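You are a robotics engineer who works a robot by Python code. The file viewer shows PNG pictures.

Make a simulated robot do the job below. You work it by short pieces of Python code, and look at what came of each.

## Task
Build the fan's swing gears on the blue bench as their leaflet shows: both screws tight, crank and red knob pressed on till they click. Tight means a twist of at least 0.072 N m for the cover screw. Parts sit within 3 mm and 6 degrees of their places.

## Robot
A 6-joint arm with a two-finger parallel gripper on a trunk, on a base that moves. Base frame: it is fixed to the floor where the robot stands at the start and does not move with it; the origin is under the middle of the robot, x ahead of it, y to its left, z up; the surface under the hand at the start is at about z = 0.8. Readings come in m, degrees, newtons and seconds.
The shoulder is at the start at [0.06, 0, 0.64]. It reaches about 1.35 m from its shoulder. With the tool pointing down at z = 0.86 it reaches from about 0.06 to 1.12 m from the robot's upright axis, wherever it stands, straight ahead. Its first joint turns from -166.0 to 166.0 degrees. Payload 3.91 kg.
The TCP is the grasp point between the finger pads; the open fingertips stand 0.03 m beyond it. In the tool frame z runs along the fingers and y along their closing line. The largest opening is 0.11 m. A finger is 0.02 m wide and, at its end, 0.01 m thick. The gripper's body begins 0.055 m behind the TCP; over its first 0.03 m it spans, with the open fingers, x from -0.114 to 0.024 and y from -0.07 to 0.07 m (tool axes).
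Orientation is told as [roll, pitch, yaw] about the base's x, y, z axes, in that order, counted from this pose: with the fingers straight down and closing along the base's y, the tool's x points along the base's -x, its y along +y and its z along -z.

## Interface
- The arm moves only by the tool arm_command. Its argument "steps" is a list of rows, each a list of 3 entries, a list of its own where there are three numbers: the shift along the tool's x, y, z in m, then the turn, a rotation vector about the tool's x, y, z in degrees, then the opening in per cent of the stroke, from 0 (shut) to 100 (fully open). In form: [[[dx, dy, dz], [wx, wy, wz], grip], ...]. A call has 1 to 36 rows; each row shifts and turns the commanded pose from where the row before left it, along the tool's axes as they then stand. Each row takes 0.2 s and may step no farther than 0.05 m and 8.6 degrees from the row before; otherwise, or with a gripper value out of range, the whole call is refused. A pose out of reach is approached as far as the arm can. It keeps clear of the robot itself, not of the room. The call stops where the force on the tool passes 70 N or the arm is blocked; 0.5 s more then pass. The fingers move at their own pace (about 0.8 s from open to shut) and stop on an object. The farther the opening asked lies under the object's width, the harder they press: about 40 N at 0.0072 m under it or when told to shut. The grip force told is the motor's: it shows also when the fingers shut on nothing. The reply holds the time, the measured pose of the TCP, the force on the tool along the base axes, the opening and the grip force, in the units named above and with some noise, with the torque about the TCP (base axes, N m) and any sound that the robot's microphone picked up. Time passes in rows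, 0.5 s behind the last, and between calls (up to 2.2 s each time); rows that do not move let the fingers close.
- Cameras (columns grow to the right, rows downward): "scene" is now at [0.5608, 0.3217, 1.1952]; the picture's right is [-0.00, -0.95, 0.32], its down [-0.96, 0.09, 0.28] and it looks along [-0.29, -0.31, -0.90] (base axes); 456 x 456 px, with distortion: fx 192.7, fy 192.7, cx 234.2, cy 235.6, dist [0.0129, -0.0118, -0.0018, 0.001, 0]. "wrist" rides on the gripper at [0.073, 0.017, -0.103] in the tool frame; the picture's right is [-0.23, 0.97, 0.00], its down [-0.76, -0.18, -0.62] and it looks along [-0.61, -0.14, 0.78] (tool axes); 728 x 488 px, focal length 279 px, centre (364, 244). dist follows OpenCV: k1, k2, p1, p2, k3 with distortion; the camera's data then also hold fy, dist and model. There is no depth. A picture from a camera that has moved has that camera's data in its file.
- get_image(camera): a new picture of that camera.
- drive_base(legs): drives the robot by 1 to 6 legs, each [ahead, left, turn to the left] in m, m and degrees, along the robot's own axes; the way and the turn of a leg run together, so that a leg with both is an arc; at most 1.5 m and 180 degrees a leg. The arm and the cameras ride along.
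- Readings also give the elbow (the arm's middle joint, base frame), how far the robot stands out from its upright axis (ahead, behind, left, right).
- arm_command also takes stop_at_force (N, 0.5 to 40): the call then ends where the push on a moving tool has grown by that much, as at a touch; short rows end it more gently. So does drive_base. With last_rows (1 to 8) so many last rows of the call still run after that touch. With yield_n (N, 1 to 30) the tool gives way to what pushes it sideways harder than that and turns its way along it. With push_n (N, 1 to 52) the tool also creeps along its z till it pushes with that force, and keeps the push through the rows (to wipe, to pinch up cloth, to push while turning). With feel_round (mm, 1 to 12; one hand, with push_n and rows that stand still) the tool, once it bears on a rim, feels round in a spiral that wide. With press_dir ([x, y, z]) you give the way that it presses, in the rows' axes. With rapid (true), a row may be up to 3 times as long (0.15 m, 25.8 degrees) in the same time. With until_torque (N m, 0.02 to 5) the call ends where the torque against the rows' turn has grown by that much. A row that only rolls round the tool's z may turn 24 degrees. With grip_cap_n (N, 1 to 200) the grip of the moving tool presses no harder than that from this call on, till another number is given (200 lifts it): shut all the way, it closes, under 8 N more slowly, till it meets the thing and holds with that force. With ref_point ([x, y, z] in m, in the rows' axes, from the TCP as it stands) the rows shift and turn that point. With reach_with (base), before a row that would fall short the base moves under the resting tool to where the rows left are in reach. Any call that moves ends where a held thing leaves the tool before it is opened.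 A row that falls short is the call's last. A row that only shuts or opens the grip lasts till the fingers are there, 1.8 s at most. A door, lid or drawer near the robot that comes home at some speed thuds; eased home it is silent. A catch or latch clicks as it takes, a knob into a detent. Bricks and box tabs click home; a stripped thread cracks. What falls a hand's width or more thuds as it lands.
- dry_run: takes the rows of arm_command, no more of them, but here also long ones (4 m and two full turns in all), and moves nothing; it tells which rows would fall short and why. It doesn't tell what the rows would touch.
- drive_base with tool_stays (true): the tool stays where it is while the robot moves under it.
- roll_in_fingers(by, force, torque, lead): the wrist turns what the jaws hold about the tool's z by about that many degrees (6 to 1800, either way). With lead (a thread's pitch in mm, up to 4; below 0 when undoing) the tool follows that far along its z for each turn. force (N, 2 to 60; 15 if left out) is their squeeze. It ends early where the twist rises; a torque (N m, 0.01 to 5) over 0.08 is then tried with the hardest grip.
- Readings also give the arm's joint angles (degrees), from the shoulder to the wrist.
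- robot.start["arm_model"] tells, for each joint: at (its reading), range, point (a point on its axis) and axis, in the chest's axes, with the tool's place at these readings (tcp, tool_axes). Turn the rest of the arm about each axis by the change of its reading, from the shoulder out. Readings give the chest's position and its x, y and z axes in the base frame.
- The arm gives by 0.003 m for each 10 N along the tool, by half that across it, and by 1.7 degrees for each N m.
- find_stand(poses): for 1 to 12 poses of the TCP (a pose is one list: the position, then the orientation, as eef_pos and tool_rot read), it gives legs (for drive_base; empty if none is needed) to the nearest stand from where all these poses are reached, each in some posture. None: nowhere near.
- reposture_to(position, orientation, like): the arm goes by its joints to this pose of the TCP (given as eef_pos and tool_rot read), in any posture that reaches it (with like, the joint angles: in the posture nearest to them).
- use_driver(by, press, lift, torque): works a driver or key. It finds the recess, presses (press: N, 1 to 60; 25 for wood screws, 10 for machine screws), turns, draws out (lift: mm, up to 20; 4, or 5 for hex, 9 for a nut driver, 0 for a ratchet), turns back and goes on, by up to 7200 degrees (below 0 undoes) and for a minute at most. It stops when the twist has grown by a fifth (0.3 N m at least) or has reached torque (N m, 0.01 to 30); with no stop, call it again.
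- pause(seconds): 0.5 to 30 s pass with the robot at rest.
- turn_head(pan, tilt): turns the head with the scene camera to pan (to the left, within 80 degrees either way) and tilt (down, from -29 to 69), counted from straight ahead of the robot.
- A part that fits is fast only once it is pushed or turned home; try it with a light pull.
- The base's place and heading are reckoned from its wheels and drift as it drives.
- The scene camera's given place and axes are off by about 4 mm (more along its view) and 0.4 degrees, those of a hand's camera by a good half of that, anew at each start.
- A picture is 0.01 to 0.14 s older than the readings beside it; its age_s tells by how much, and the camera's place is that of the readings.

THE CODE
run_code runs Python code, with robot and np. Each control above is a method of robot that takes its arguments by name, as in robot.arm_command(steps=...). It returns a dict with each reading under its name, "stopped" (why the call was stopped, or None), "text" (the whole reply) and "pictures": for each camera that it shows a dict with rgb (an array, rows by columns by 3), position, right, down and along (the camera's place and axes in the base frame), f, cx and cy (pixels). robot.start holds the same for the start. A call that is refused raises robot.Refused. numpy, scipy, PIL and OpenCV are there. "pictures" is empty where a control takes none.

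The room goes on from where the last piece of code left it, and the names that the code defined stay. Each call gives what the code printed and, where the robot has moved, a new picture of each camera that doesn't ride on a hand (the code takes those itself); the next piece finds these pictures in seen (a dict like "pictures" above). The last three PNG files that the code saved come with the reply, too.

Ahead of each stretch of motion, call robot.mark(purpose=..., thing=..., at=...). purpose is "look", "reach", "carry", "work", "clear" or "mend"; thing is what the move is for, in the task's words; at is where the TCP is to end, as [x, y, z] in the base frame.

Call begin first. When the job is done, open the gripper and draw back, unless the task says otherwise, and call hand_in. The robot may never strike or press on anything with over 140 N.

Request:
begin()

```text
The code runs in /workdir/runs/start0.
time_s: 0.0
eef_pos: [0.4784, 0.3521, 1.155]
tool_rot: [0.0, 0.0, 0.0]
force: [-0.5, -0.6, 0.3]
moment: [0.03, -0.02, 0.0]
width: 0.1101
finger_force: 0.0
joint angles: [-40.2, -3.5, 0.0, 85.0, 0.0, 98.4, 40.2]
elbow: [0.0673, 0.0066, 1.2331]
robot x, y, heading: [0.0014, 0.0033, 0.1]
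stands out: [0.596, 0.305, 0.423, 0.305]
chest position: [0.0612, -0.0003, 0.6389]
chest axes: [[1.0, 0.0, -0.0023], [0.0, 1.0, -0.0011], [0.0023, 0.0011, 1.0]]
head pan, tilt: [-19.0, 16.9]
at 0 s; pictures: scene
```

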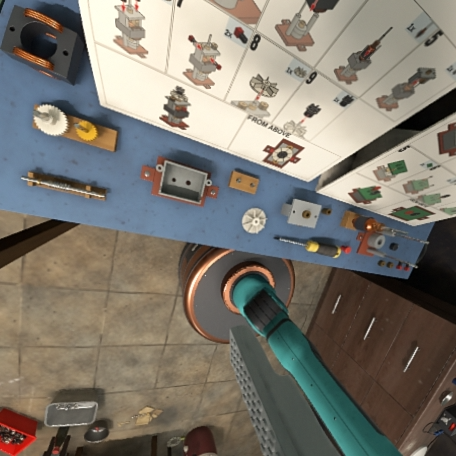

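```python
import json
from PIL import Image
s=robot.start
for k,v in s.items():
    if k!='pictures': print(k, ':', v)
for k,p in s['pictures'].items():
    print(k,{a:(b if a!='rgb' else b.shape) for a,b in p.items()})
r=robot.get_image(camera='wrist')
print(r['text'])
p=r['pictures']['wrist']
print({a:(b if a!='rgb' else b.shape) for a,b in p.items()})
Image.fromarray(p['rgb']).resize((1456,976),Image.LANCZOS).save('w0.png')
r=robot.get_image(camera='scene')
p=r['pictures']['scene']
print({a:(b if a!='rgb' else b.shape) for a,b in p.items()})
Image.fromarray(p['rgb']).resize((1368,1368),Image.LANCZOS).save('s0.png')
print([m for m in dir(robot) if not m.startswith('_')])
```

```text
stopped : None
text : time_s: 0.0
eef_pos: [0.4784, 0.3521, 1.155]
tool_rot: [0.0, 0.0, 0.0]
force: [-0.5, -0.6, 0.3]
moment: [0.03, -0.02, 0.0]
width: 0.1101
finger_force: 0.0
joint angles: [-40.2, -3.5, 0.0, 85.0, 0.0, 98.4, 40.2]
elbow: [0.0673, 0.0066, 1.2331]
robot x, y, heading: [0.0014, 0.0033, 0.1]
stands out: [0.596, 0.305, 0.423, 0.305]
chest position: [0.0612, -0.0003, 0.6389]
chest axes: [[1.0, 0.0, -0.0023], [0.0, 1.0, -0.0011], [0.0023, 0.0011, 1.0]]
head pan, tilt: [-19.0, 16.9]
time_s : 0.0
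eef_pos : [0.4784, 0.3521, 1.155]
tool_rot : [0.0, 0.0, 0.0]
force : [-0.5, -0.6, 0.3]
moment : [0.03, -0.02, 0.0]
width : 0.1101
finger_force : 0.0
joint angles : [-40.2, -3.5, 0.0, 85.0, 0.0, 98.4, 40.2]
elbow : [0.0673, 0.0066, 1.2331]
robot x, y, heading : [0.0014, 0.0033, 0.1]
stands out : [0.596, 0.305, 0.423, 0.305]
chest position : [0.0612, -0.0003, 0.6389]
chest axes : [[1.0, 0.0, -0.0023], [0.0, 1.0, -0.0011], [0.0023, 0.0011, 1.0]]
head pan, tilt : [-19.0, 16.9]
arm_model : {'at': [-40.18, -3.54, 0.0, 84.98, 0.01, 98.41, 40.21], 'range': [[-164.0, 164.0], [-84.0, 118.0], [0.0, 0.0], [2.0, 147.0], [-164.0, 164.0], [-115.0, 115.0], [-172.0, 172.0]], 'point': [[-0.0011, -0.0005, -0.1493], [-0.0015, -0.0007, 0.0007], [-0.0103, -0.008, 0.1781], [0.0045, 0.0048, 0.5952], [0.1313, 0.112, 0.6674], [0.4123, 0.3493, 0.7237], [0.4126, 0.3495, 0.6537]], 'axis': [[0.0023, 0.0011, -1.0], [-0.6452, 0.764, -0.0006], [0.0, 0.0, 0.0], [-0.6452, 0.764, -0.0006], [0.7551, 0.6379, 0.1513], [-0.6453, 0.764, -0.0004], [0.0041, 0.0029, -1.0]], 'slides': [False, False, False, False, False, False, False], 'tcp': [0.4131, 0.3499, 0.5187], 'tool_axes': [[-1.0, 0.0003, -0.0041], [0.0003, 1.0, 0.0029], [0.0041, 0.0029, -1.0]]}
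scene {'position': array([0.5608, 0.3217, 1.1952]), 'right': array([-2.000e-04, -9.459e-01,  3.244e-01]), 'down': array([-0.9565,  0.0947,  0.2758]), 'along': array([-0.2916, -0.3102, -0.9048]), 'f': 192.7, 'cx': 234.2, 'cy': 235.6, 'fy': 192.7, 'dist': array([ 0.0129, -0.0118, -0.0018,  0.001 ,  0.    ]), 'model': 'radial', 'age_s': 0.031, 'rgb': (456, 456, 3)}
wrist {'position': array([0.4047, 0.3706, 1.2588]), 'right': array([2.272e-01, 9.739e-01, 4.000e-04]), 'down': array([ 0.7626, -0.1782,  0.6218]), 'along': array([ 0.6056, -0.1411, -0.7831]), 'f': 278.8, 'cx': 364.0, 'cy': 244.0, 'age_s': 0.032, 'rgb': (488, 728, 3)}
taken
{'position': array([0.4047, 0.3706, 1.2588]), 'right': array([2.272e-01, 9.739e-01, 4.000e-04]), 'down': array([ 0.7626, -0.1782,  0.6218]), 'along': array([ 0.6056, -0.1411, -0.7831]), 'f': 278.8, 'cx': 364.0, 'cy': 244.0, 'age_s': 0.032, 'rgb': (488, 728, 3)}
{'position': array([0.5608, 0.3217, 1.1952]), 'right': array([-2.000e-04, -9.459e-01,  3.244e-01]), 'down': array([-0.9565,  0.0947,  0.2758]), 'along': array([-0.2916, -0.3102, -0.9048]), 'f': 192.7, 'cx': 234.2, 'cy': 235.6, 'fy': 192.7, 'dist': array([ 0.0129, -0.0118, -0.0018,  0.001 ,  0.    ]), 'model': 'radial', 'age_s': 0.031, 'rgb': (456, 456, 3)}
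['Refused', 'start']
at 0 s; pictures: w0.png, s0.png
```

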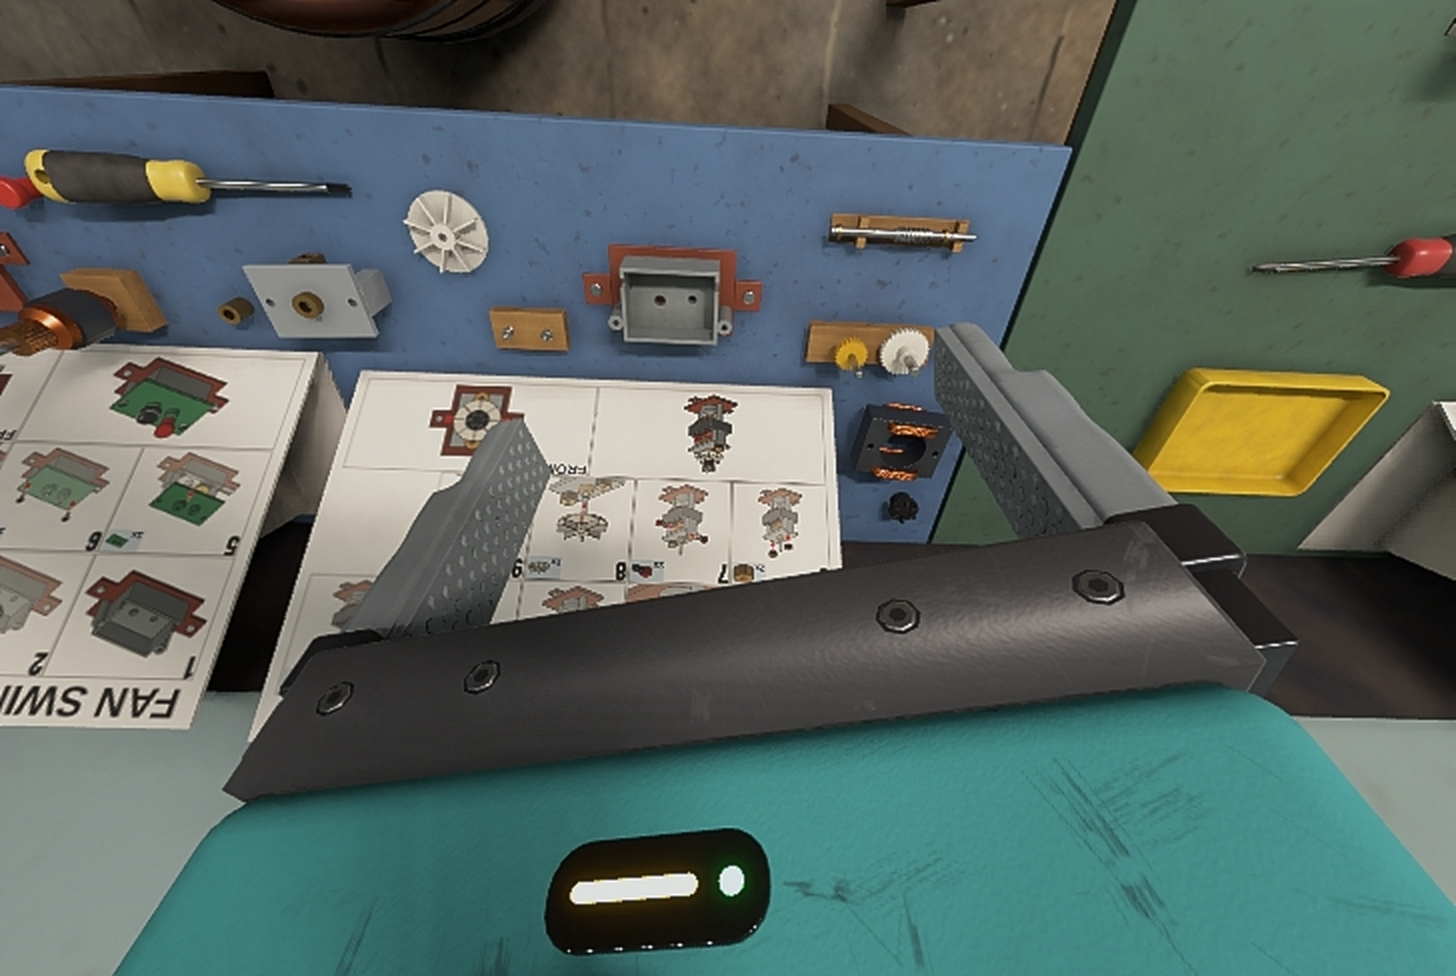

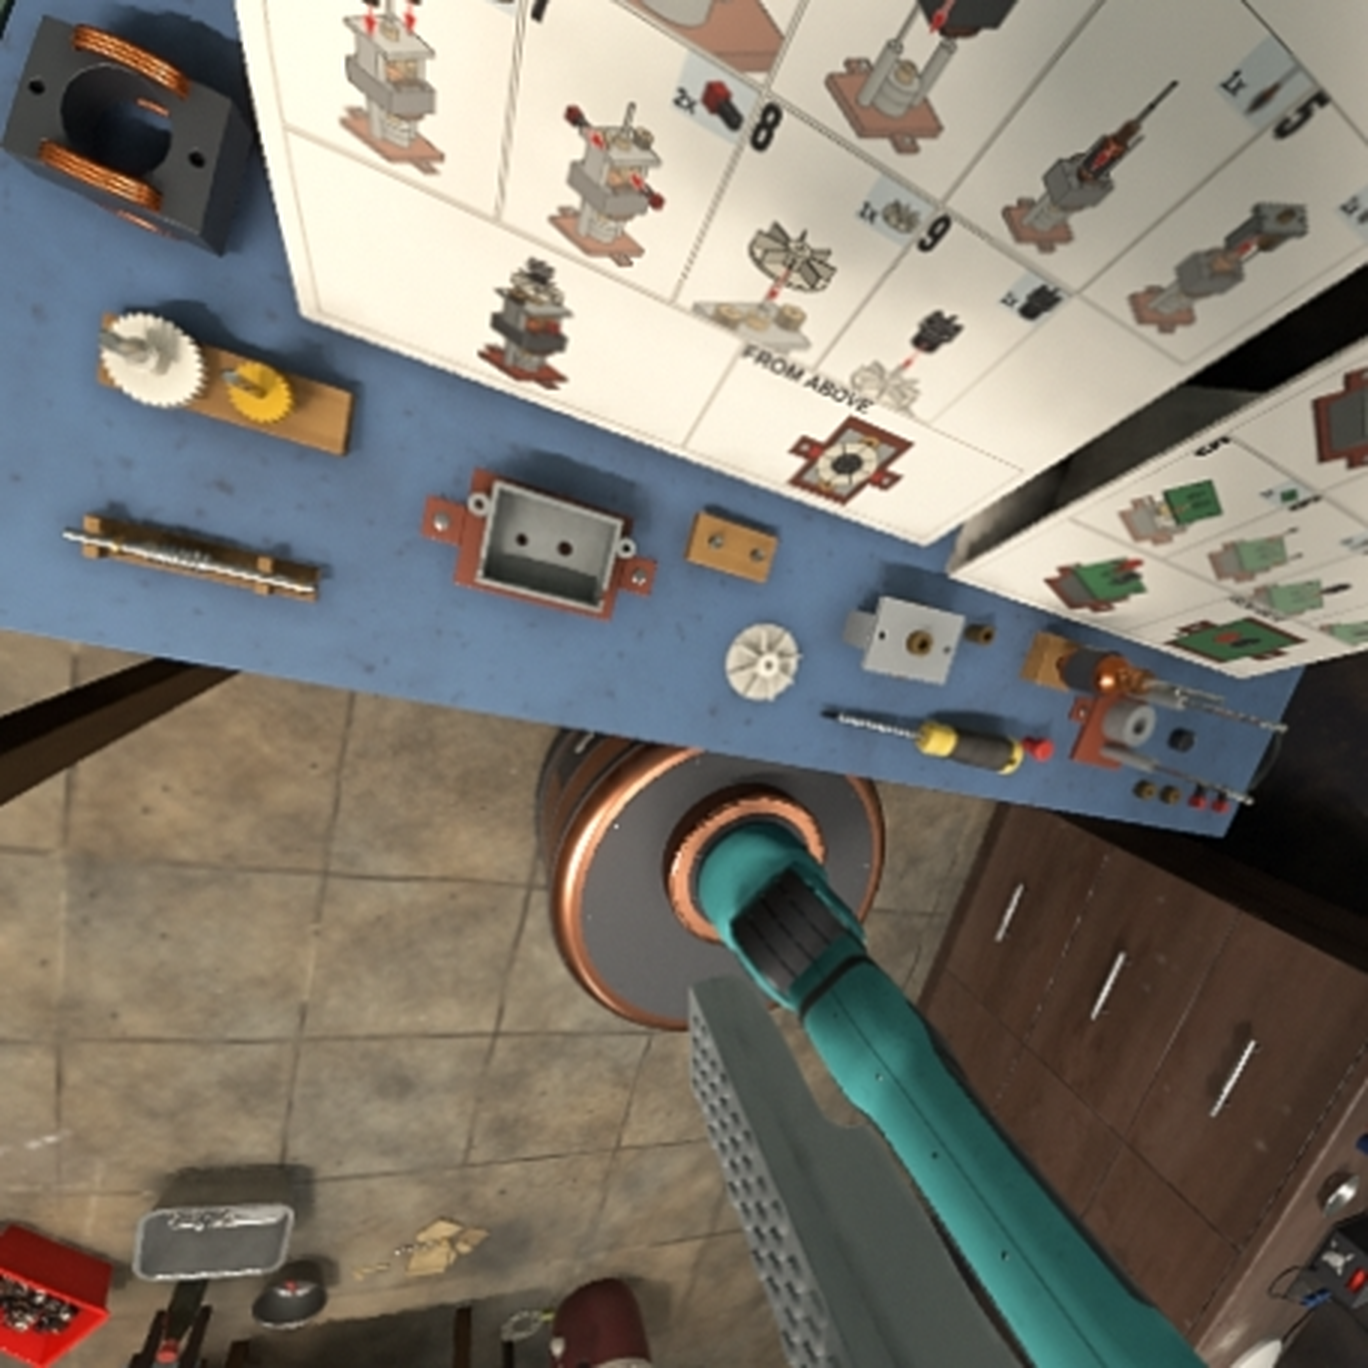

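```python
import cv2
from scipy.spatial.transform import Rotation as Rot
PICS={}
def snap(cam,name,scale=None,save=True):
    r=robot.get_image(camera=cam); p=r['pictures'][cam]; PICS[name]=p
    if scale is None: scale=3 if cam=='scene' else 2
    if save:
        h,w=p['rgb'].shape[:2]
        Image.fromarray(p['rgb']).resize((int(w*scale),int(h*scale)),Image.LANCZOS).save(name+'.png')
    return p
def ray(p,u,v):
    if 'dist' in p and p['dist'] is not None:
        K=np.array([[p['f'],0,p['cx']],[0,p.get('fy',p['f']),p['cy']],[0,0,1]])
        x,y=cv2.undistortPoints(np.array([[[u,v]]],float),K,np.array(p['dist'],float))[0,0]
    else:
        x=(u-p['cx'])/p['f']; y=(v-p['cy'])/p['f']
    d=x*np.array(p['right'])+y*np.array(p['down'])+np.array(p['along'])
    return np.array(p['position']),d/np.linalg.norm(d)
def onz(p,u,v,z):
    o,d=ray(p,u,v); return o+d*(z-o[2])/d[2]
def proj(p,P):
    P=np.atleast_2d(P)-np.array(p['position'])
    X=P@np.array(p['right']);Y=P@np.array(p['down']);Z=P@np.array(p['along'])
    x=X/Z;y=Y/Z
    if 'dist' in p and p['dist'] is not None:
        k1,k2,p1,p2,k3=p['dist']; r2=x*x+y*y; c=1+k1*r2+k2*r2**2+k3*r2**3
        x,y=x*c+2*p1*x*y+p2*(r2+2*x*x), y*c+p1*(r2+2*y*y)+2*p2*x*y
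    return np.stack([x*p['f']+p['cx'],y*p.get('fy',p['f'])+p['cy']],-1)
def tri(obs):
    A=np.zeros((3,3));b=np.zeros(3);R=[]
    for p,u,v in obs:
        o,d=ray(p,u,v);M=np.eye(3)-np.outer(d,d);A+=M;b+=M@o;R.append((o,M))
    X=np.linalg.solve(A,b)
    return X,[round(float(np.linalg.norm(M@(X-o))),4) for o,M in R]
w0=snap('wrist','w0',save=False); s0=snap('scene','s0',save=False)
np.set_printoptions(precision=4,suppress=True)
for n,a,b in [('box screw L',(748,296),(440,521)),('box screw R',(596,289),(639,577)),('hole1',(660,299),(565,548)),('hole2',(693,299),(522,540)),('screwA',(546,335),(716,540)),('screwB',(509,333),(758,554)),('drv tip',(350,188),(822,713)),('worm tip',(976,237),(64,535)),('leaf corner',(320,352),(948,574))]:
    print(n,*tri([(w0,a[0]/2,a[1]/2),(s0,b[0]/3,b[1]/3)]))
robot.mark(purpose='look',thing='leaflet of the fan swing gears',at=[0.478,0.352,1.155])
r=robot.turn_head(pan=-50,tilt=-5); print(r['text'])
s1=snap('scene','s1')
```

```text
box screw L [0.5654 0.3511 0.8034] [0.001, 0.001]
box screw R [0.5307 0.2327 0.8064] [0.0008, 0.0008]
hole1 [0.5498 0.2805 0.8075] [0.0004, 0.0004]
hole2 [0.5549 0.3066 0.8102] [0.0, 0.0]
screwA [0.5543 0.1812 0.816 ] [0.0009, 0.0009]
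screwB [0.5451 0.152  0.8179] [0.0, 0.0]
drv tip [0.4213 0.0882 0.81  ] [0.0007, 0.0007]
worm tip [0.5588 0.5282 0.8067] [0.0008, 0.0008]
leaf corner [ 0.5267 -0.0193  0.8084] [0.0003, 0.0003]
time_s: 1.4
eef_pos: [0.4786, 0.3523, 1.1546]
tool_rot: [0.0, 0.1, 0.0]
force: [-0.5, -0.3, 0.3]
moment: [0.0, -0.02, 0.0]
width: 0.1101
finger_force: 0.2
joint angles: [-40.2, -3.5, 0.0, 85.0, 0.0, 98.5, 40.2]
elbow: [0.0684, 0.0054, 1.2354]
robot x, y, heading: [0.0014, 0.0033, 0.1]
stands out: [0.613, 0.305, 0.423, 0.305]
chest position: [0.0613, -0.0003, 0.6389]
chest axes: [[1.0, 0.0, -0.0023], [0.0, 1.0, -0.0011], [0.0023, 0.0011, 1.0]]
head pan, tilt: [-49.9, -5.0]
at 1 s; pictures: scene, s1.png
```

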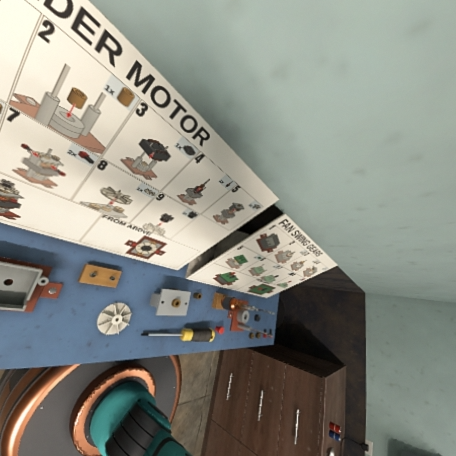

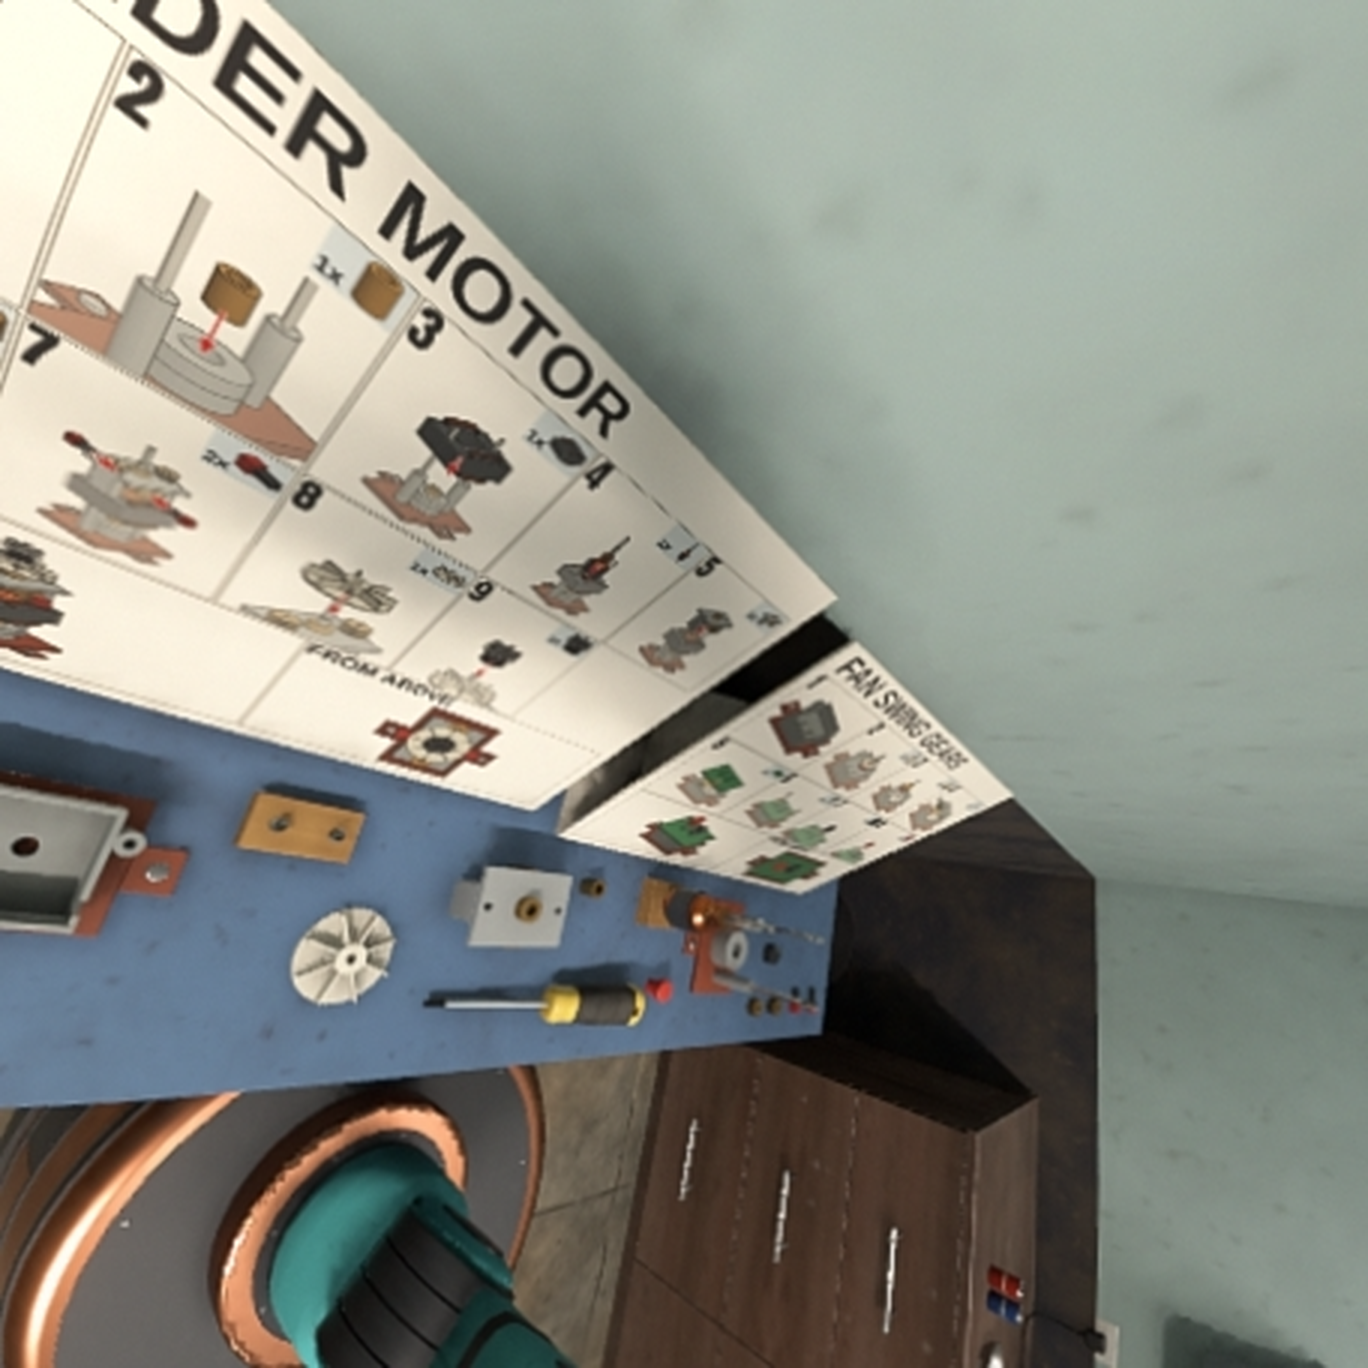

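```python
print({a:(b if a!='rgb' else b.shape) for a,b in s1.items()})
robot.mark(purpose='look',thing='green cover',at=[0.478,0.352,1.155])
r=robot.turn_head(pan=42,tilt=15); print(r['text'])
s2=snap('scene','s2')
print({a:(b if a!='rgb' else b.shape) for a,b in s2.items()})
```

```text
{'position': array([0.5966, 0.2848, 1.2271]), 'right': array([ 0.0009, -0.6437,  0.7653]), 'down': array([-0.9962, -0.0668, -0.0551]), 'along': array([ 0.0865, -0.7624, -0.6413]), 'f': 192.7, 'cx': 234.2, 'cy': 235.6, 'fy': 192.7, 'dist': array([ 0.0129, -0.0118, -0.0018,  0.001 ,  0.    ]), 'model': 'radial', 'age_s': 0.051, 'rgb': (456, 456, 3)}
time_s: 3.4
eef_pos: [0.4786, 0.3523, 1.1547]
tool_rot: [0.0, 0.1, 0.0]
force: [0.3, 0.7, -1.3]
moment: [0.01, 0.02, -0.02]
width: 0.1101
finger_force: 0.0
joint angles: [-40.2, -3.5, 0.0, 85.0, 0.0, 98.5, 40.2]
elbow: [0.0684, 0.0054, 1.2354]
robot x, y, heading: [0.0014, 0.0033, 0.1]
stands out: [0.597, 0.305, 0.44, 0.305]
chest position: [0.0613, -0.0003, 0.6389]
chest axes: [[1.0, 0.0, -0.0023], [0.0, 1.0, -0.0011], [0.0023, 0.0011, 1.0]]
head pan, tilt: [42.0, 15.0]
{'position': array([0.5642, 0.4159, 1.2139]), 'right': array([-0.0012, -0.7434, -0.6689]), 'down': array([-0.9658, -0.1726,  0.1935]), 'along': array([-0.2593,  0.6462, -0.7178]), 'f': 192.7, 'cx': 234.2, 'cy': 235.6, 'fy': 192.7, 'dist': array([ 0.0129, -0.0118, -0.0018,  0.001 ,  0.    ]), 'model': 'radial', 'age_s': 0.044, 'rgb': (456, 456, 3)}
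at 3 s; pictures: scene, s2.png
```

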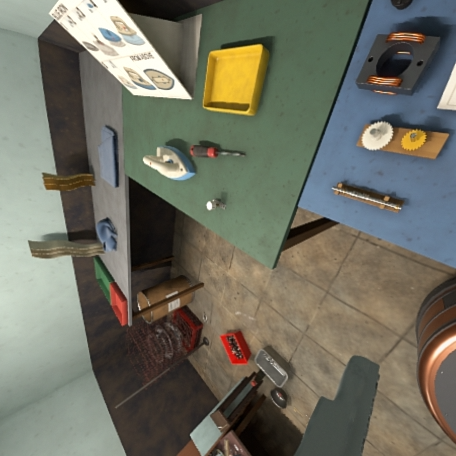

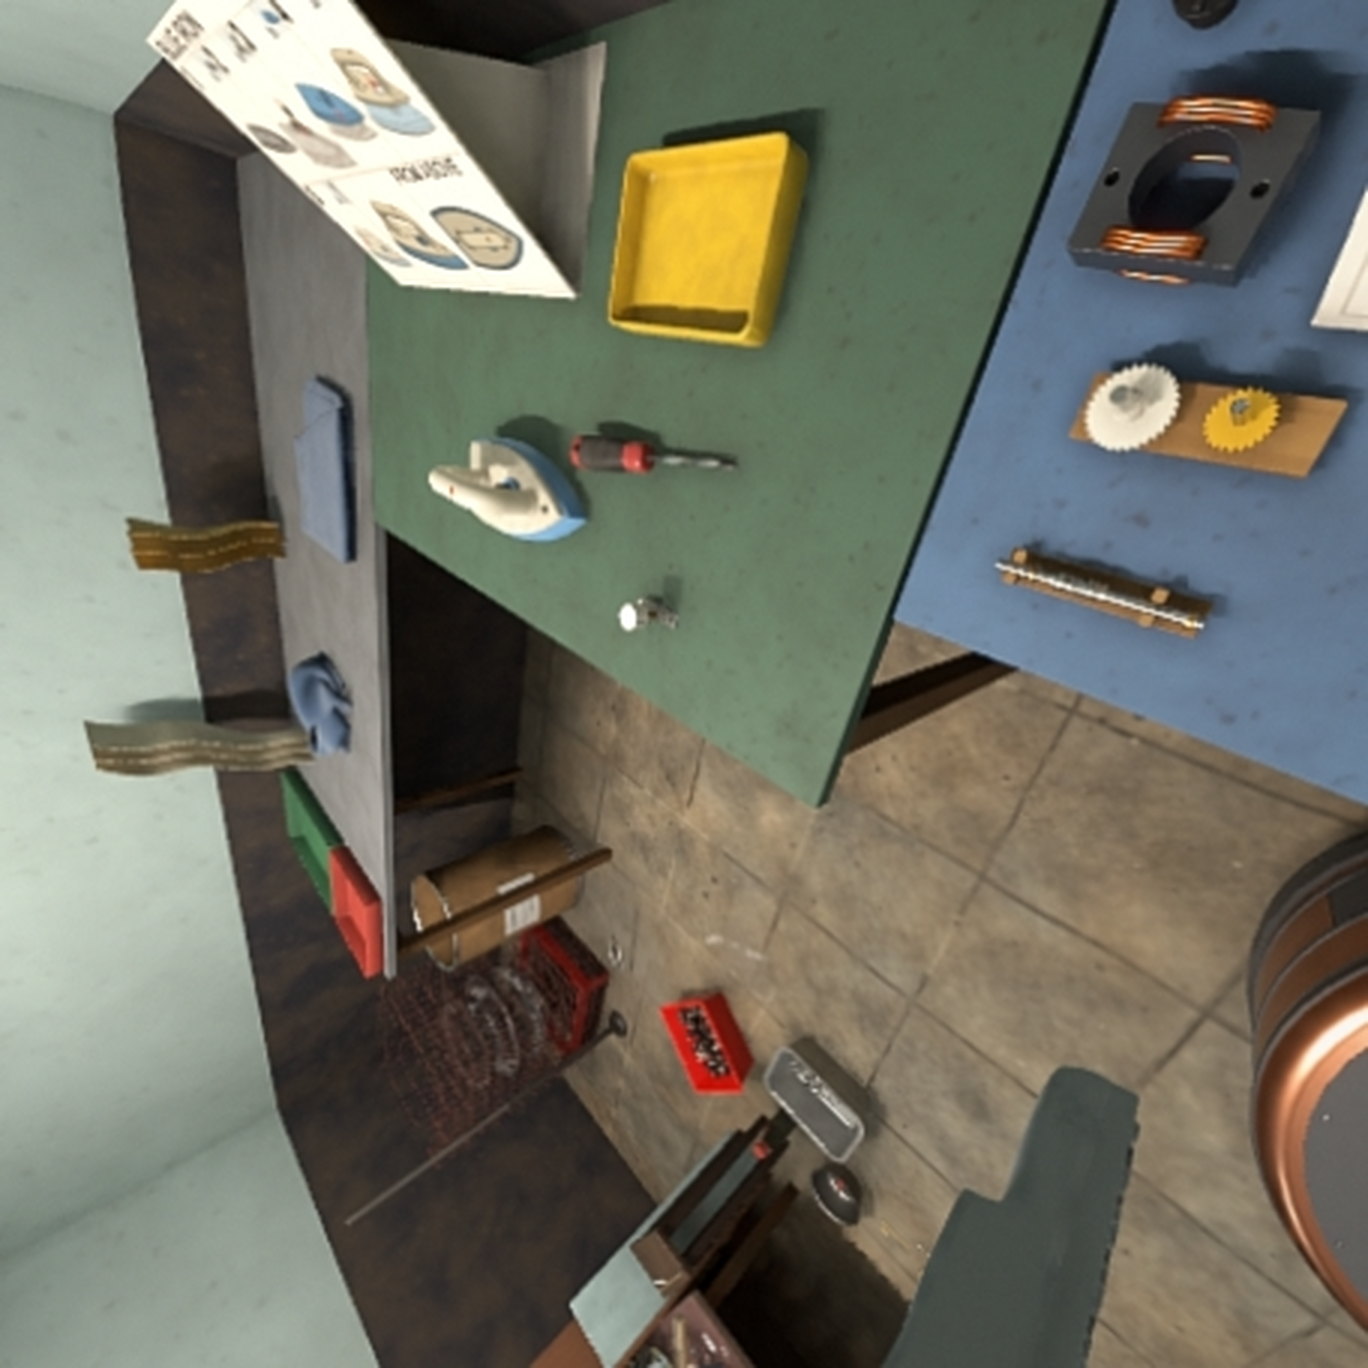

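```python
def warp(p,O,ex,ey,W,H,res):
    # image whose column axis is ex, row axis ey, origin O
    us,vs=np.meshgrid(np.arange(int(W/res)),np.arange(int(H/res)))
    P=np.array(O)+us[...,None]*res*np.array(ex)+vs[...,None]*res*np.array(ey)
    Pf=P.reshape(-1,3)
    uv=proj(p,Pf)
    d=Pf-np.array(p['position']); c=(d@np.array(p['along']))/np.linalg.norm(d,axis=1)
    uv[c<0.45]=-100
    uv=uv.reshape(P.shape[0],P.shape[1],2).astype(np.float32)
    return cv2.remap(p['rgb'],uv[...,0]-0.5,uv[...,1]-0.5,cv2.INTER_CUBIC)
def topmap(p,z,x0,x1,y0,y1,res,grid=0.05):
    im=warp(p,[x1,y1,z],[0,-1,0],[-1,0,0],y1-y0,x1-x0,res).copy()
    if grid:
        for x in np.arange(np.ceil(x0/grid)*grid,x1,grid):
            v=int(round((x1-x)/res)); cv2.line(im,(0,v),(12,v),(255,255,0),1); cv2.putText(im,'%.3f'%x,(14,v+4),0,0.4,(255,255,0),1)
            for y in np.arange(np.ceil(y0/grid)*grid,y1,grid):
                u=int(round((y1-y)/res)); cv2.circle(im,(u,v),1,(255,255,0),-1)
        for y in np.arange(np.ceil(y0/grid)*grid,y1,grid):
            u=int(round((y1-y)/res)); cv2.line(im,(u,0),(u,12),(255,255,0),1); cv2.putText(im,'%.3f'%y if grid<0.01 else '%.2f'%y,(u-15,24),0,0.4,(255,255,0),1)
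    return im
a=topmap(s0,0.8,0.15,0.85,-0.6,0.7,0.0009); b=topmap(w0,0.8,0.15,0.85,-0.6,0.7,0.0009)
Image.fromarray(np.vstack([a,b])).save('map.png')
for n,a,b,c in [('fan TL',(190,728),(852,643),None),('fan BL',(320,352),(560,833),(948,574)),('motor BR',(362,371),(538,808),(922,545)),('motor TR',(249,738),(835,598),None)]:
    o=[(w0,a[0]/2,a[1]/2),(s1,b[0]/3,b[1]/3)]
    if c:o.append((s0,c[0]/3,c[1]/3))
    print(n,*tri(o))
print('fan BR',onz(s1,803/3,893/3,0.805),onz(s0,1243/3,678/3,0.805))
print('motor BL',onz(w0,832/2,390/2,0.805))
```

```text
fan TL [ 0.6692 -0.0568  1.0665] [0.0017, 0.0017]
fan BL [ 0.5283 -0.0274  0.8   ] [0.0008, 0.002, 0.0025]
motor BR [ 0.5519 -0.0013  0.8008] [0.0014, 0.0035, 0.0044]
motor TR [ 0.6946 -0.0367  1.064 ] [0.0004, 0.0004]
fan BR [ 0.4088 -0.4334  0.805 ] [ 0.4052 -0.4343  0.805 ]
motor BL [0.6661 0.4071 0.805 ]
at 3 s; pictures: map.png
```

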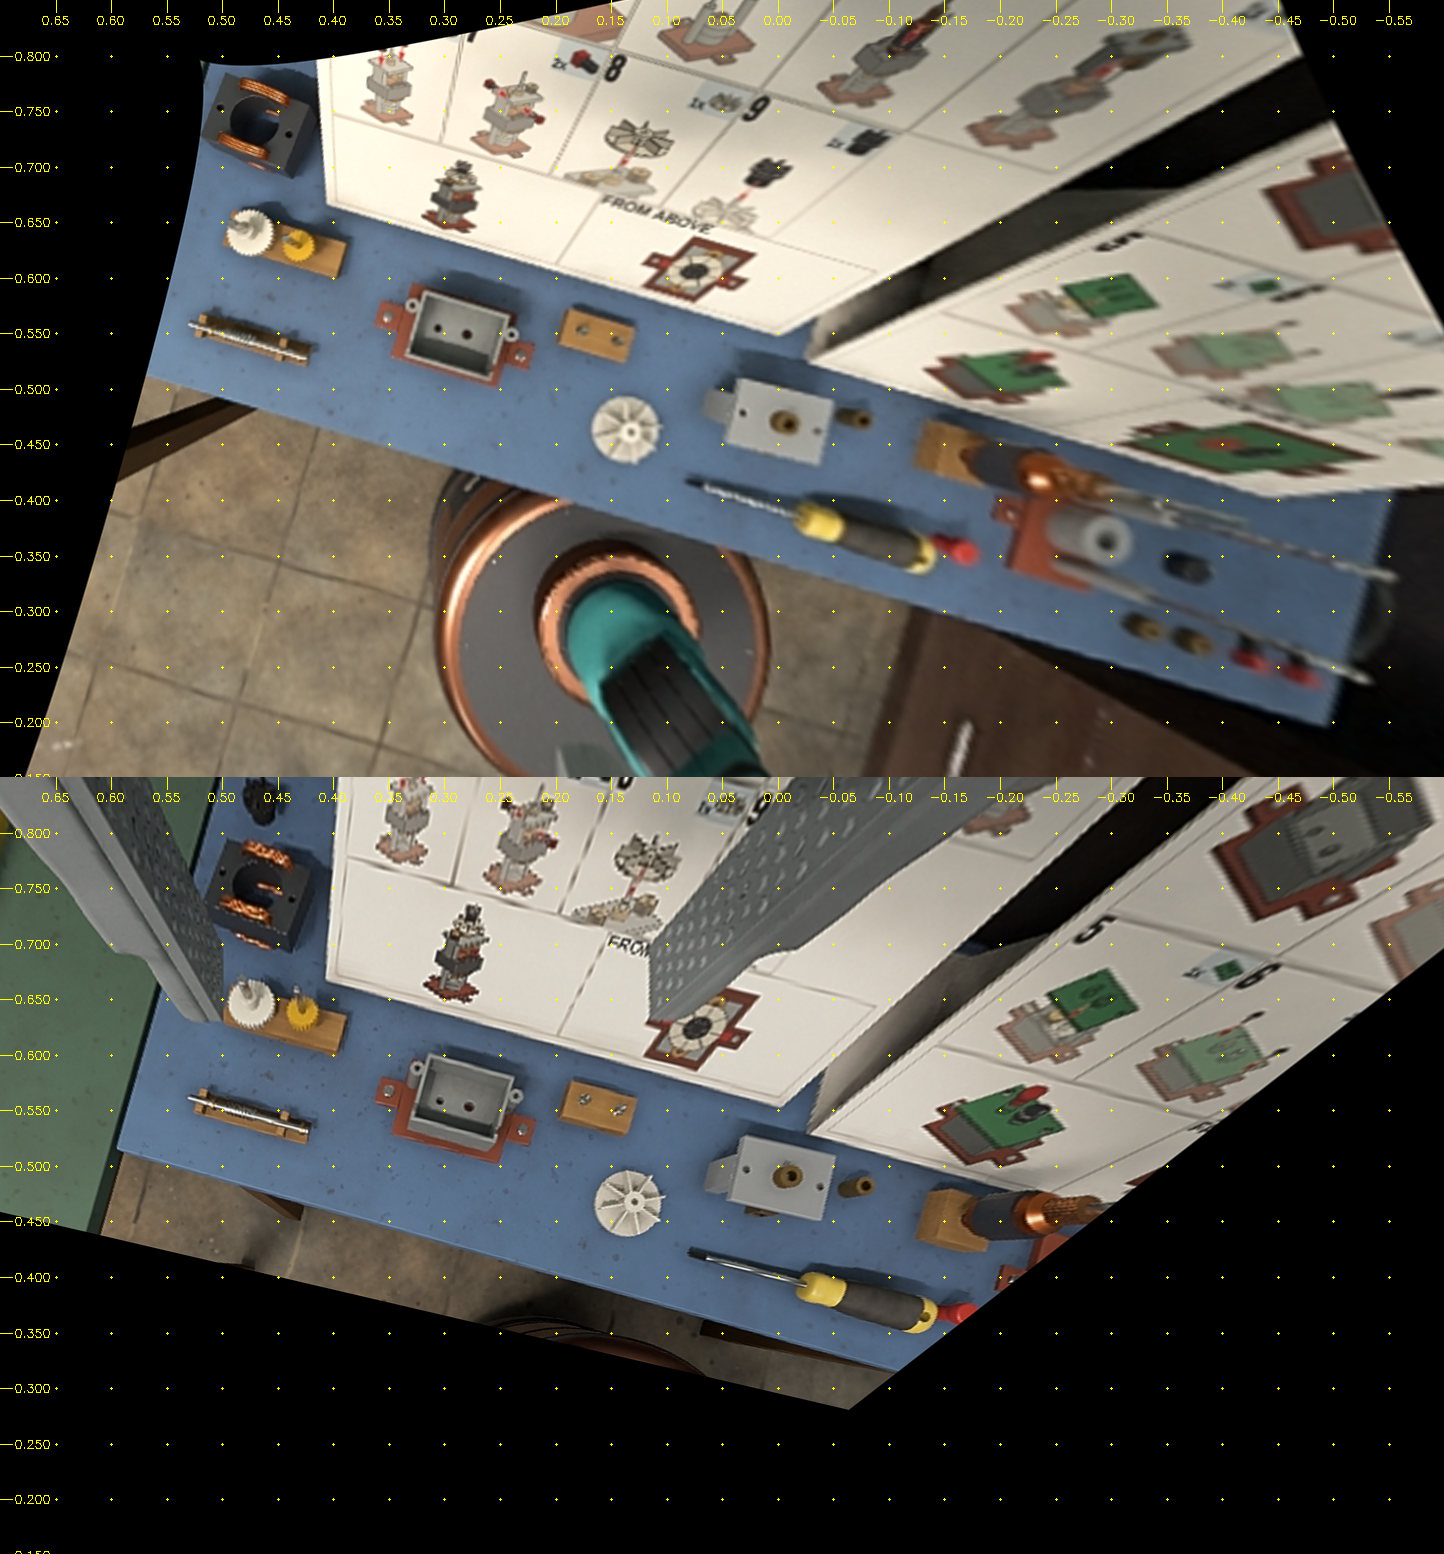

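```python
R0=np.diag([-1.,1,-1])
def RR(roll=0,pitch=0,yaw=0): return Rot.from_euler('xyz',[roll,pitch,yaw],degrees=True).as_matrix()@R0
def rpy(R): return Rot.from_matrix(R@R0.T).as_euler('xyz',degrees=True)
ST={}
def upd(r,show=True):
    ST['r']=r; ST['p']=np.array(r['eef_pos']); ST['R']=RR(*r['tool_rot'])
    if show:
        print('t',r['time_s'],'pos',r['eef_pos'],'rot',r['tool_rot'],'F',r['force'],'M',r['moment'],'w',r['width'],'ff',r['finger_force'],'stopped',r['stopped'],'J',r['joint angles'])
        known=('time_s','eef_pos','tool_rot','force:','moment:','width','finger_force','joint angles','elbow','robot x','stands out','chest','head pan')
        for l in r['text'].split('\n'):
            if not l.startswith(known): print('  |',l)
    return r
upd(r); ST['g']=100
ST['cp']=ST['p'].copy(); ST['cR']=RR(0,0,0)
def rows_from(poses,p=None,R=None):
    p=ST['cp'] if p is None else p; R=ST['cR'] if R is None else R
    rows=[]
    for q,Q,g in poses:
        rows.append([[float(x) for x in R.T@(q-p)],[float(x) for x in Rot.from_matrix(R.T@Q).as_rotvec(degrees=True)],float(g)])
        p,R=q,Q
    return rows
def plan(wps,v=0.04,w=8.0,smooth=0.03,ease=True,p=None,R=None,g=None):
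    # wps: list of (pos,R,grip); returns dense poses on a path with rounded corners
    p=ST['cp'] if p is None else p; R=ST['cR'] if R is None else R; g=ST['g'] if g is None else g
    P=[];Q=[];G=[]
    for q,Rq,gq in wps:
        q=np.array(q,float); Rq=R if Rq is None else Rq; gq=g if gq is None else gq
        rv=Rot.from_matrix(R.T@Rq).as_rotvec()
        n=max(2,int(np.ceil(40*max(np.linalg.norm(q-p)/v,np.degrees(np.linalg.norm(rv))/w))))
        for t in np.arange(n)/n:
            P.append(p+(q-p)*t);Q.append(R@Rot.from_rotvec(rv*t).as_matrix());G.append(g+(gq-g)*t)
        p,R,g=q,Rq,gq
    P.append(p);Q.append(R);G.append(g);P=np.array(P);N=len(P)
    k=int(40*smooth/v)
    if k>0 and len(wps)>1:
        P=np.array([P[i-min(k,i,N-1-i):i+min(k,i,N-1-i)+1].mean(0) for i in range(N)])
    L=(N-1)/40
    n=max(1,int(np.ceil(L+(1.0 if ease and L>1 else 0))))
    wt=np.ones(n)
    if ease and n>2: wt[0]=wt[-1]=0.5
    idx=np.round(np.cumsum(wt)/wt.sum()*(N-1)).astype(int)
    return [(P[i],Q[i],G[i]) for i in idx]
def run(poses,show=True,**kw):
    for i in range(0,len(poses),36):
        ch=poses[i:i+36]
        r=robot.arm_command(steps=rows_from(ch),**kw); upd(r,show)
        ST['g']=ch[-1][2]
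        if r['stopped'] or any(k in kw for k in('push_n','yield_n')):
            ST['cp']=ST['p'].copy(); ST['cR']=ST['R'].copy()
            if r['stopped']: break
        else:
            ST['cp']=np.array(ch[-1][0]); ST['cR']=ch[-1][1]
    return r
def go(wps,v=0.04,w=8.0,smooth=0.03,**kw): return run(plan(wps,v,w,smooth),**kw)
YB=-15.7
tgt=[0.33,-0.19,1.07]
ps=plan([(tgt,RR(0,-12,YB),100)],v=0.045)
print(robot.dry_run(steps=rows_from(ps))['text'])
robot.mark(purpose='look',thing='leaflet of the fan swing gears',at=tgt)
robot.turn_head(pan=0,tilt=-15)
r=run(ps)
print(r['pictures'].keys())
s3=snap('scene','s3'); w3=snap('wrist','w3')
```

```text
t 3.4 pos [0.4786, 0.3523, 1.1547] rot [0.0, 0.1, 0.0] F [0.3, 0.7, -1.3] M [0.01, 0.02, -0.02] w 0.1101 ff 0.0 stopped None J [-40.2, -3.5, 0.0, 85.0, 0.0, 98.5, 40.2]
every row is in reach
t 8.8 pos [0.3301, -0.1898, 1.07] rot [0.2, -12.0, -15.9] F [0.1, 0.0, 0.3] M [0.02, -0.01, 0.01] w 0.1101 ff 0.0 stopped None J [38.2, -29.5, 0.0, 114.7, 4.8, 83.8, -22.3]
  | joints allow a turn about the tool's z of: [190.0, -150.0]
dict_keys([])
at 9 s; pictures: scene, s3.png, w3.png
```

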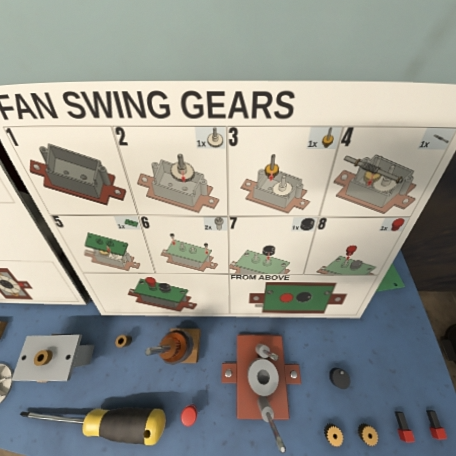

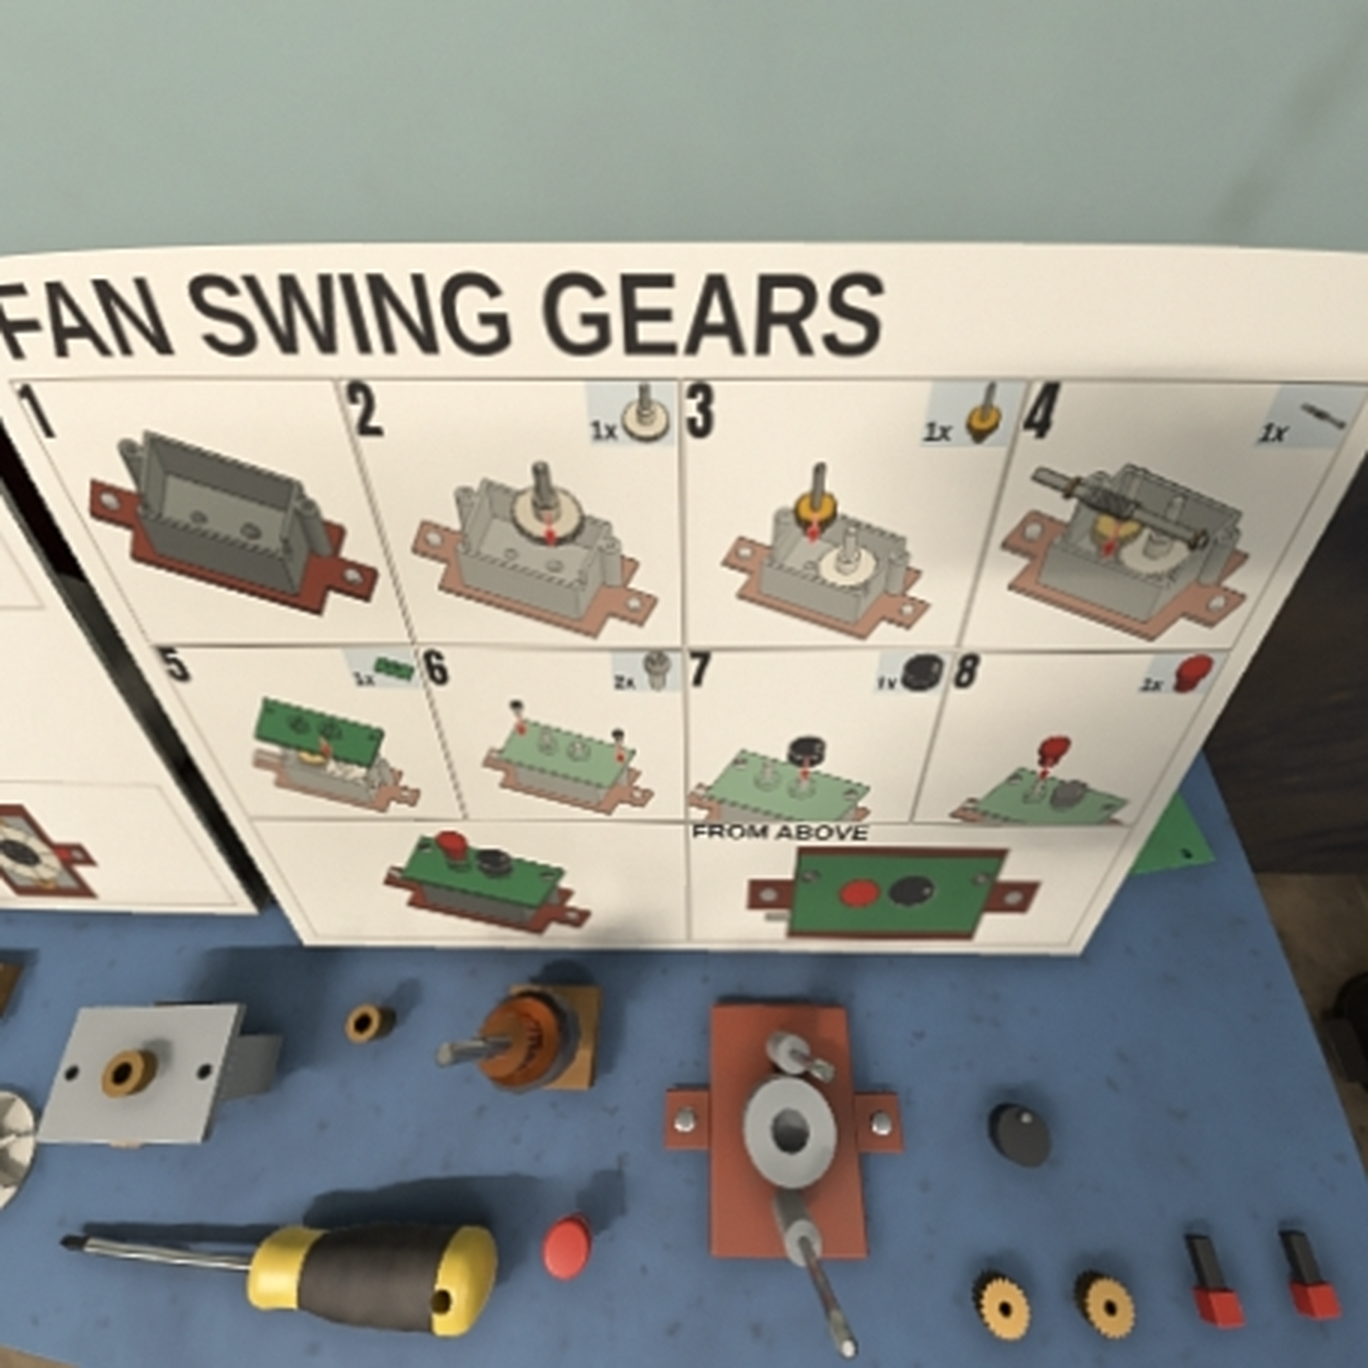

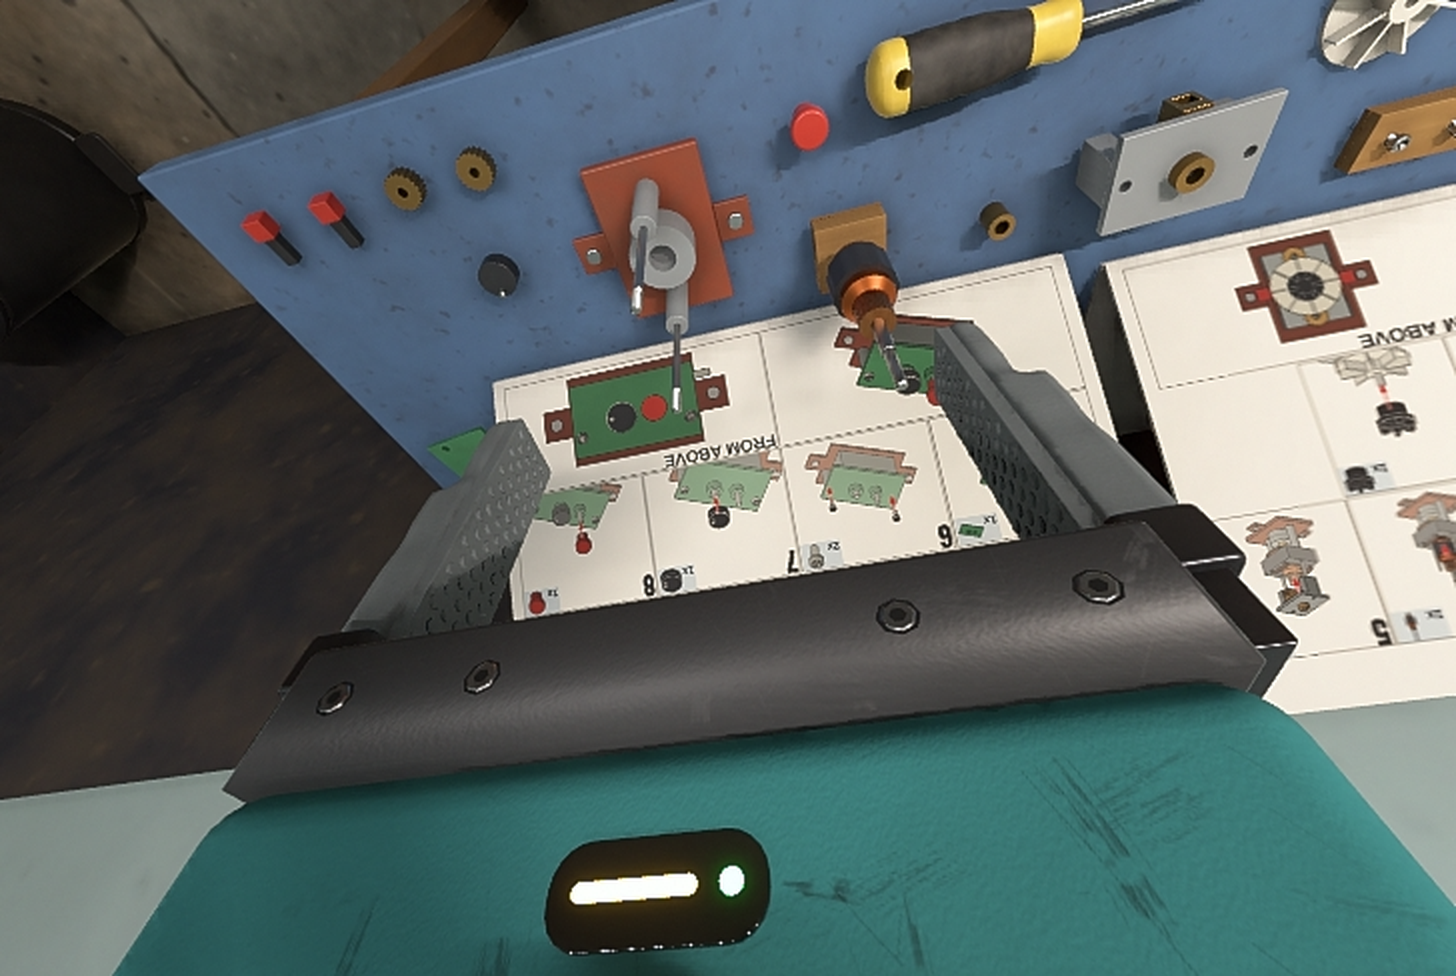

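```python
def snapn(cam,name,n=6,scale=None,save=False):
    ps=[robot.get_image(camera=cam)['pictures'][cam] for i in range(n)]
    p=dict(ps[-1]); p['rgb']=np.clip(np.mean([q['rgb'].astype(float) for q in ps],0)+0.5,0,255).astype(np.uint8)
    for k in('position','right','down','along'): p[k]=np.mean([q[k] for q in ps],0)
    p['tcp']=ST['p'].copy(); p['R']=ST['R'].copy()
    PICS[name]=p
    if save:
        if scale is None: scale=3 if cam=='scene' else 2
        h,w=p['rgb'].shape[:2]; Image.fromarray(p['rgb']).resize((int(w*scale),int(h*scale)),Image.LANCZOS).save(name+'.png')
    return p
def crop(p,u0,v0,u1,v1,k,name=None,ticks=True):
    im=np.array(Image.fromarray(p['rgb']).crop((u0,v0,u1,v1)).resize(((u1-u0)*k,(v1-v0)*k),Image.BICUBIC))
    if ticks:
        for u in range((u0+9)//10*10,u1,10):
            cv2.line(im,((u-u0)*k,0),((u-u0)*k,6),(255,255,0),1); cv2.putText(im,str(u),((u-u0)*k-10,18),0,0.35,(255,255,0),1)
        for v in range((v0+9)//10*10,v1,10):
            cv2.line(im,(0,(v-v0)*k),(6,(v-v0)*k),(255,255,0),1); cv2.putText(im,str(v),(8,(v-v0)*k+4),0,0.35,(255,255,0),1)
    if name: Image.fromarray(im).save(name+'.png')
    return im
s3=snapn('scene','s3',10); w3=snapn('wrist','w3',10)
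crop(s3,10,120,235,275,7,'c1',False); crop(s3,225,120,456,275,7,'c2',False); crop(s3,115,268,355,318,7,'c3',False)
```

```text
at 9 s; pictures: c1.png, c2.png, c3.png
```

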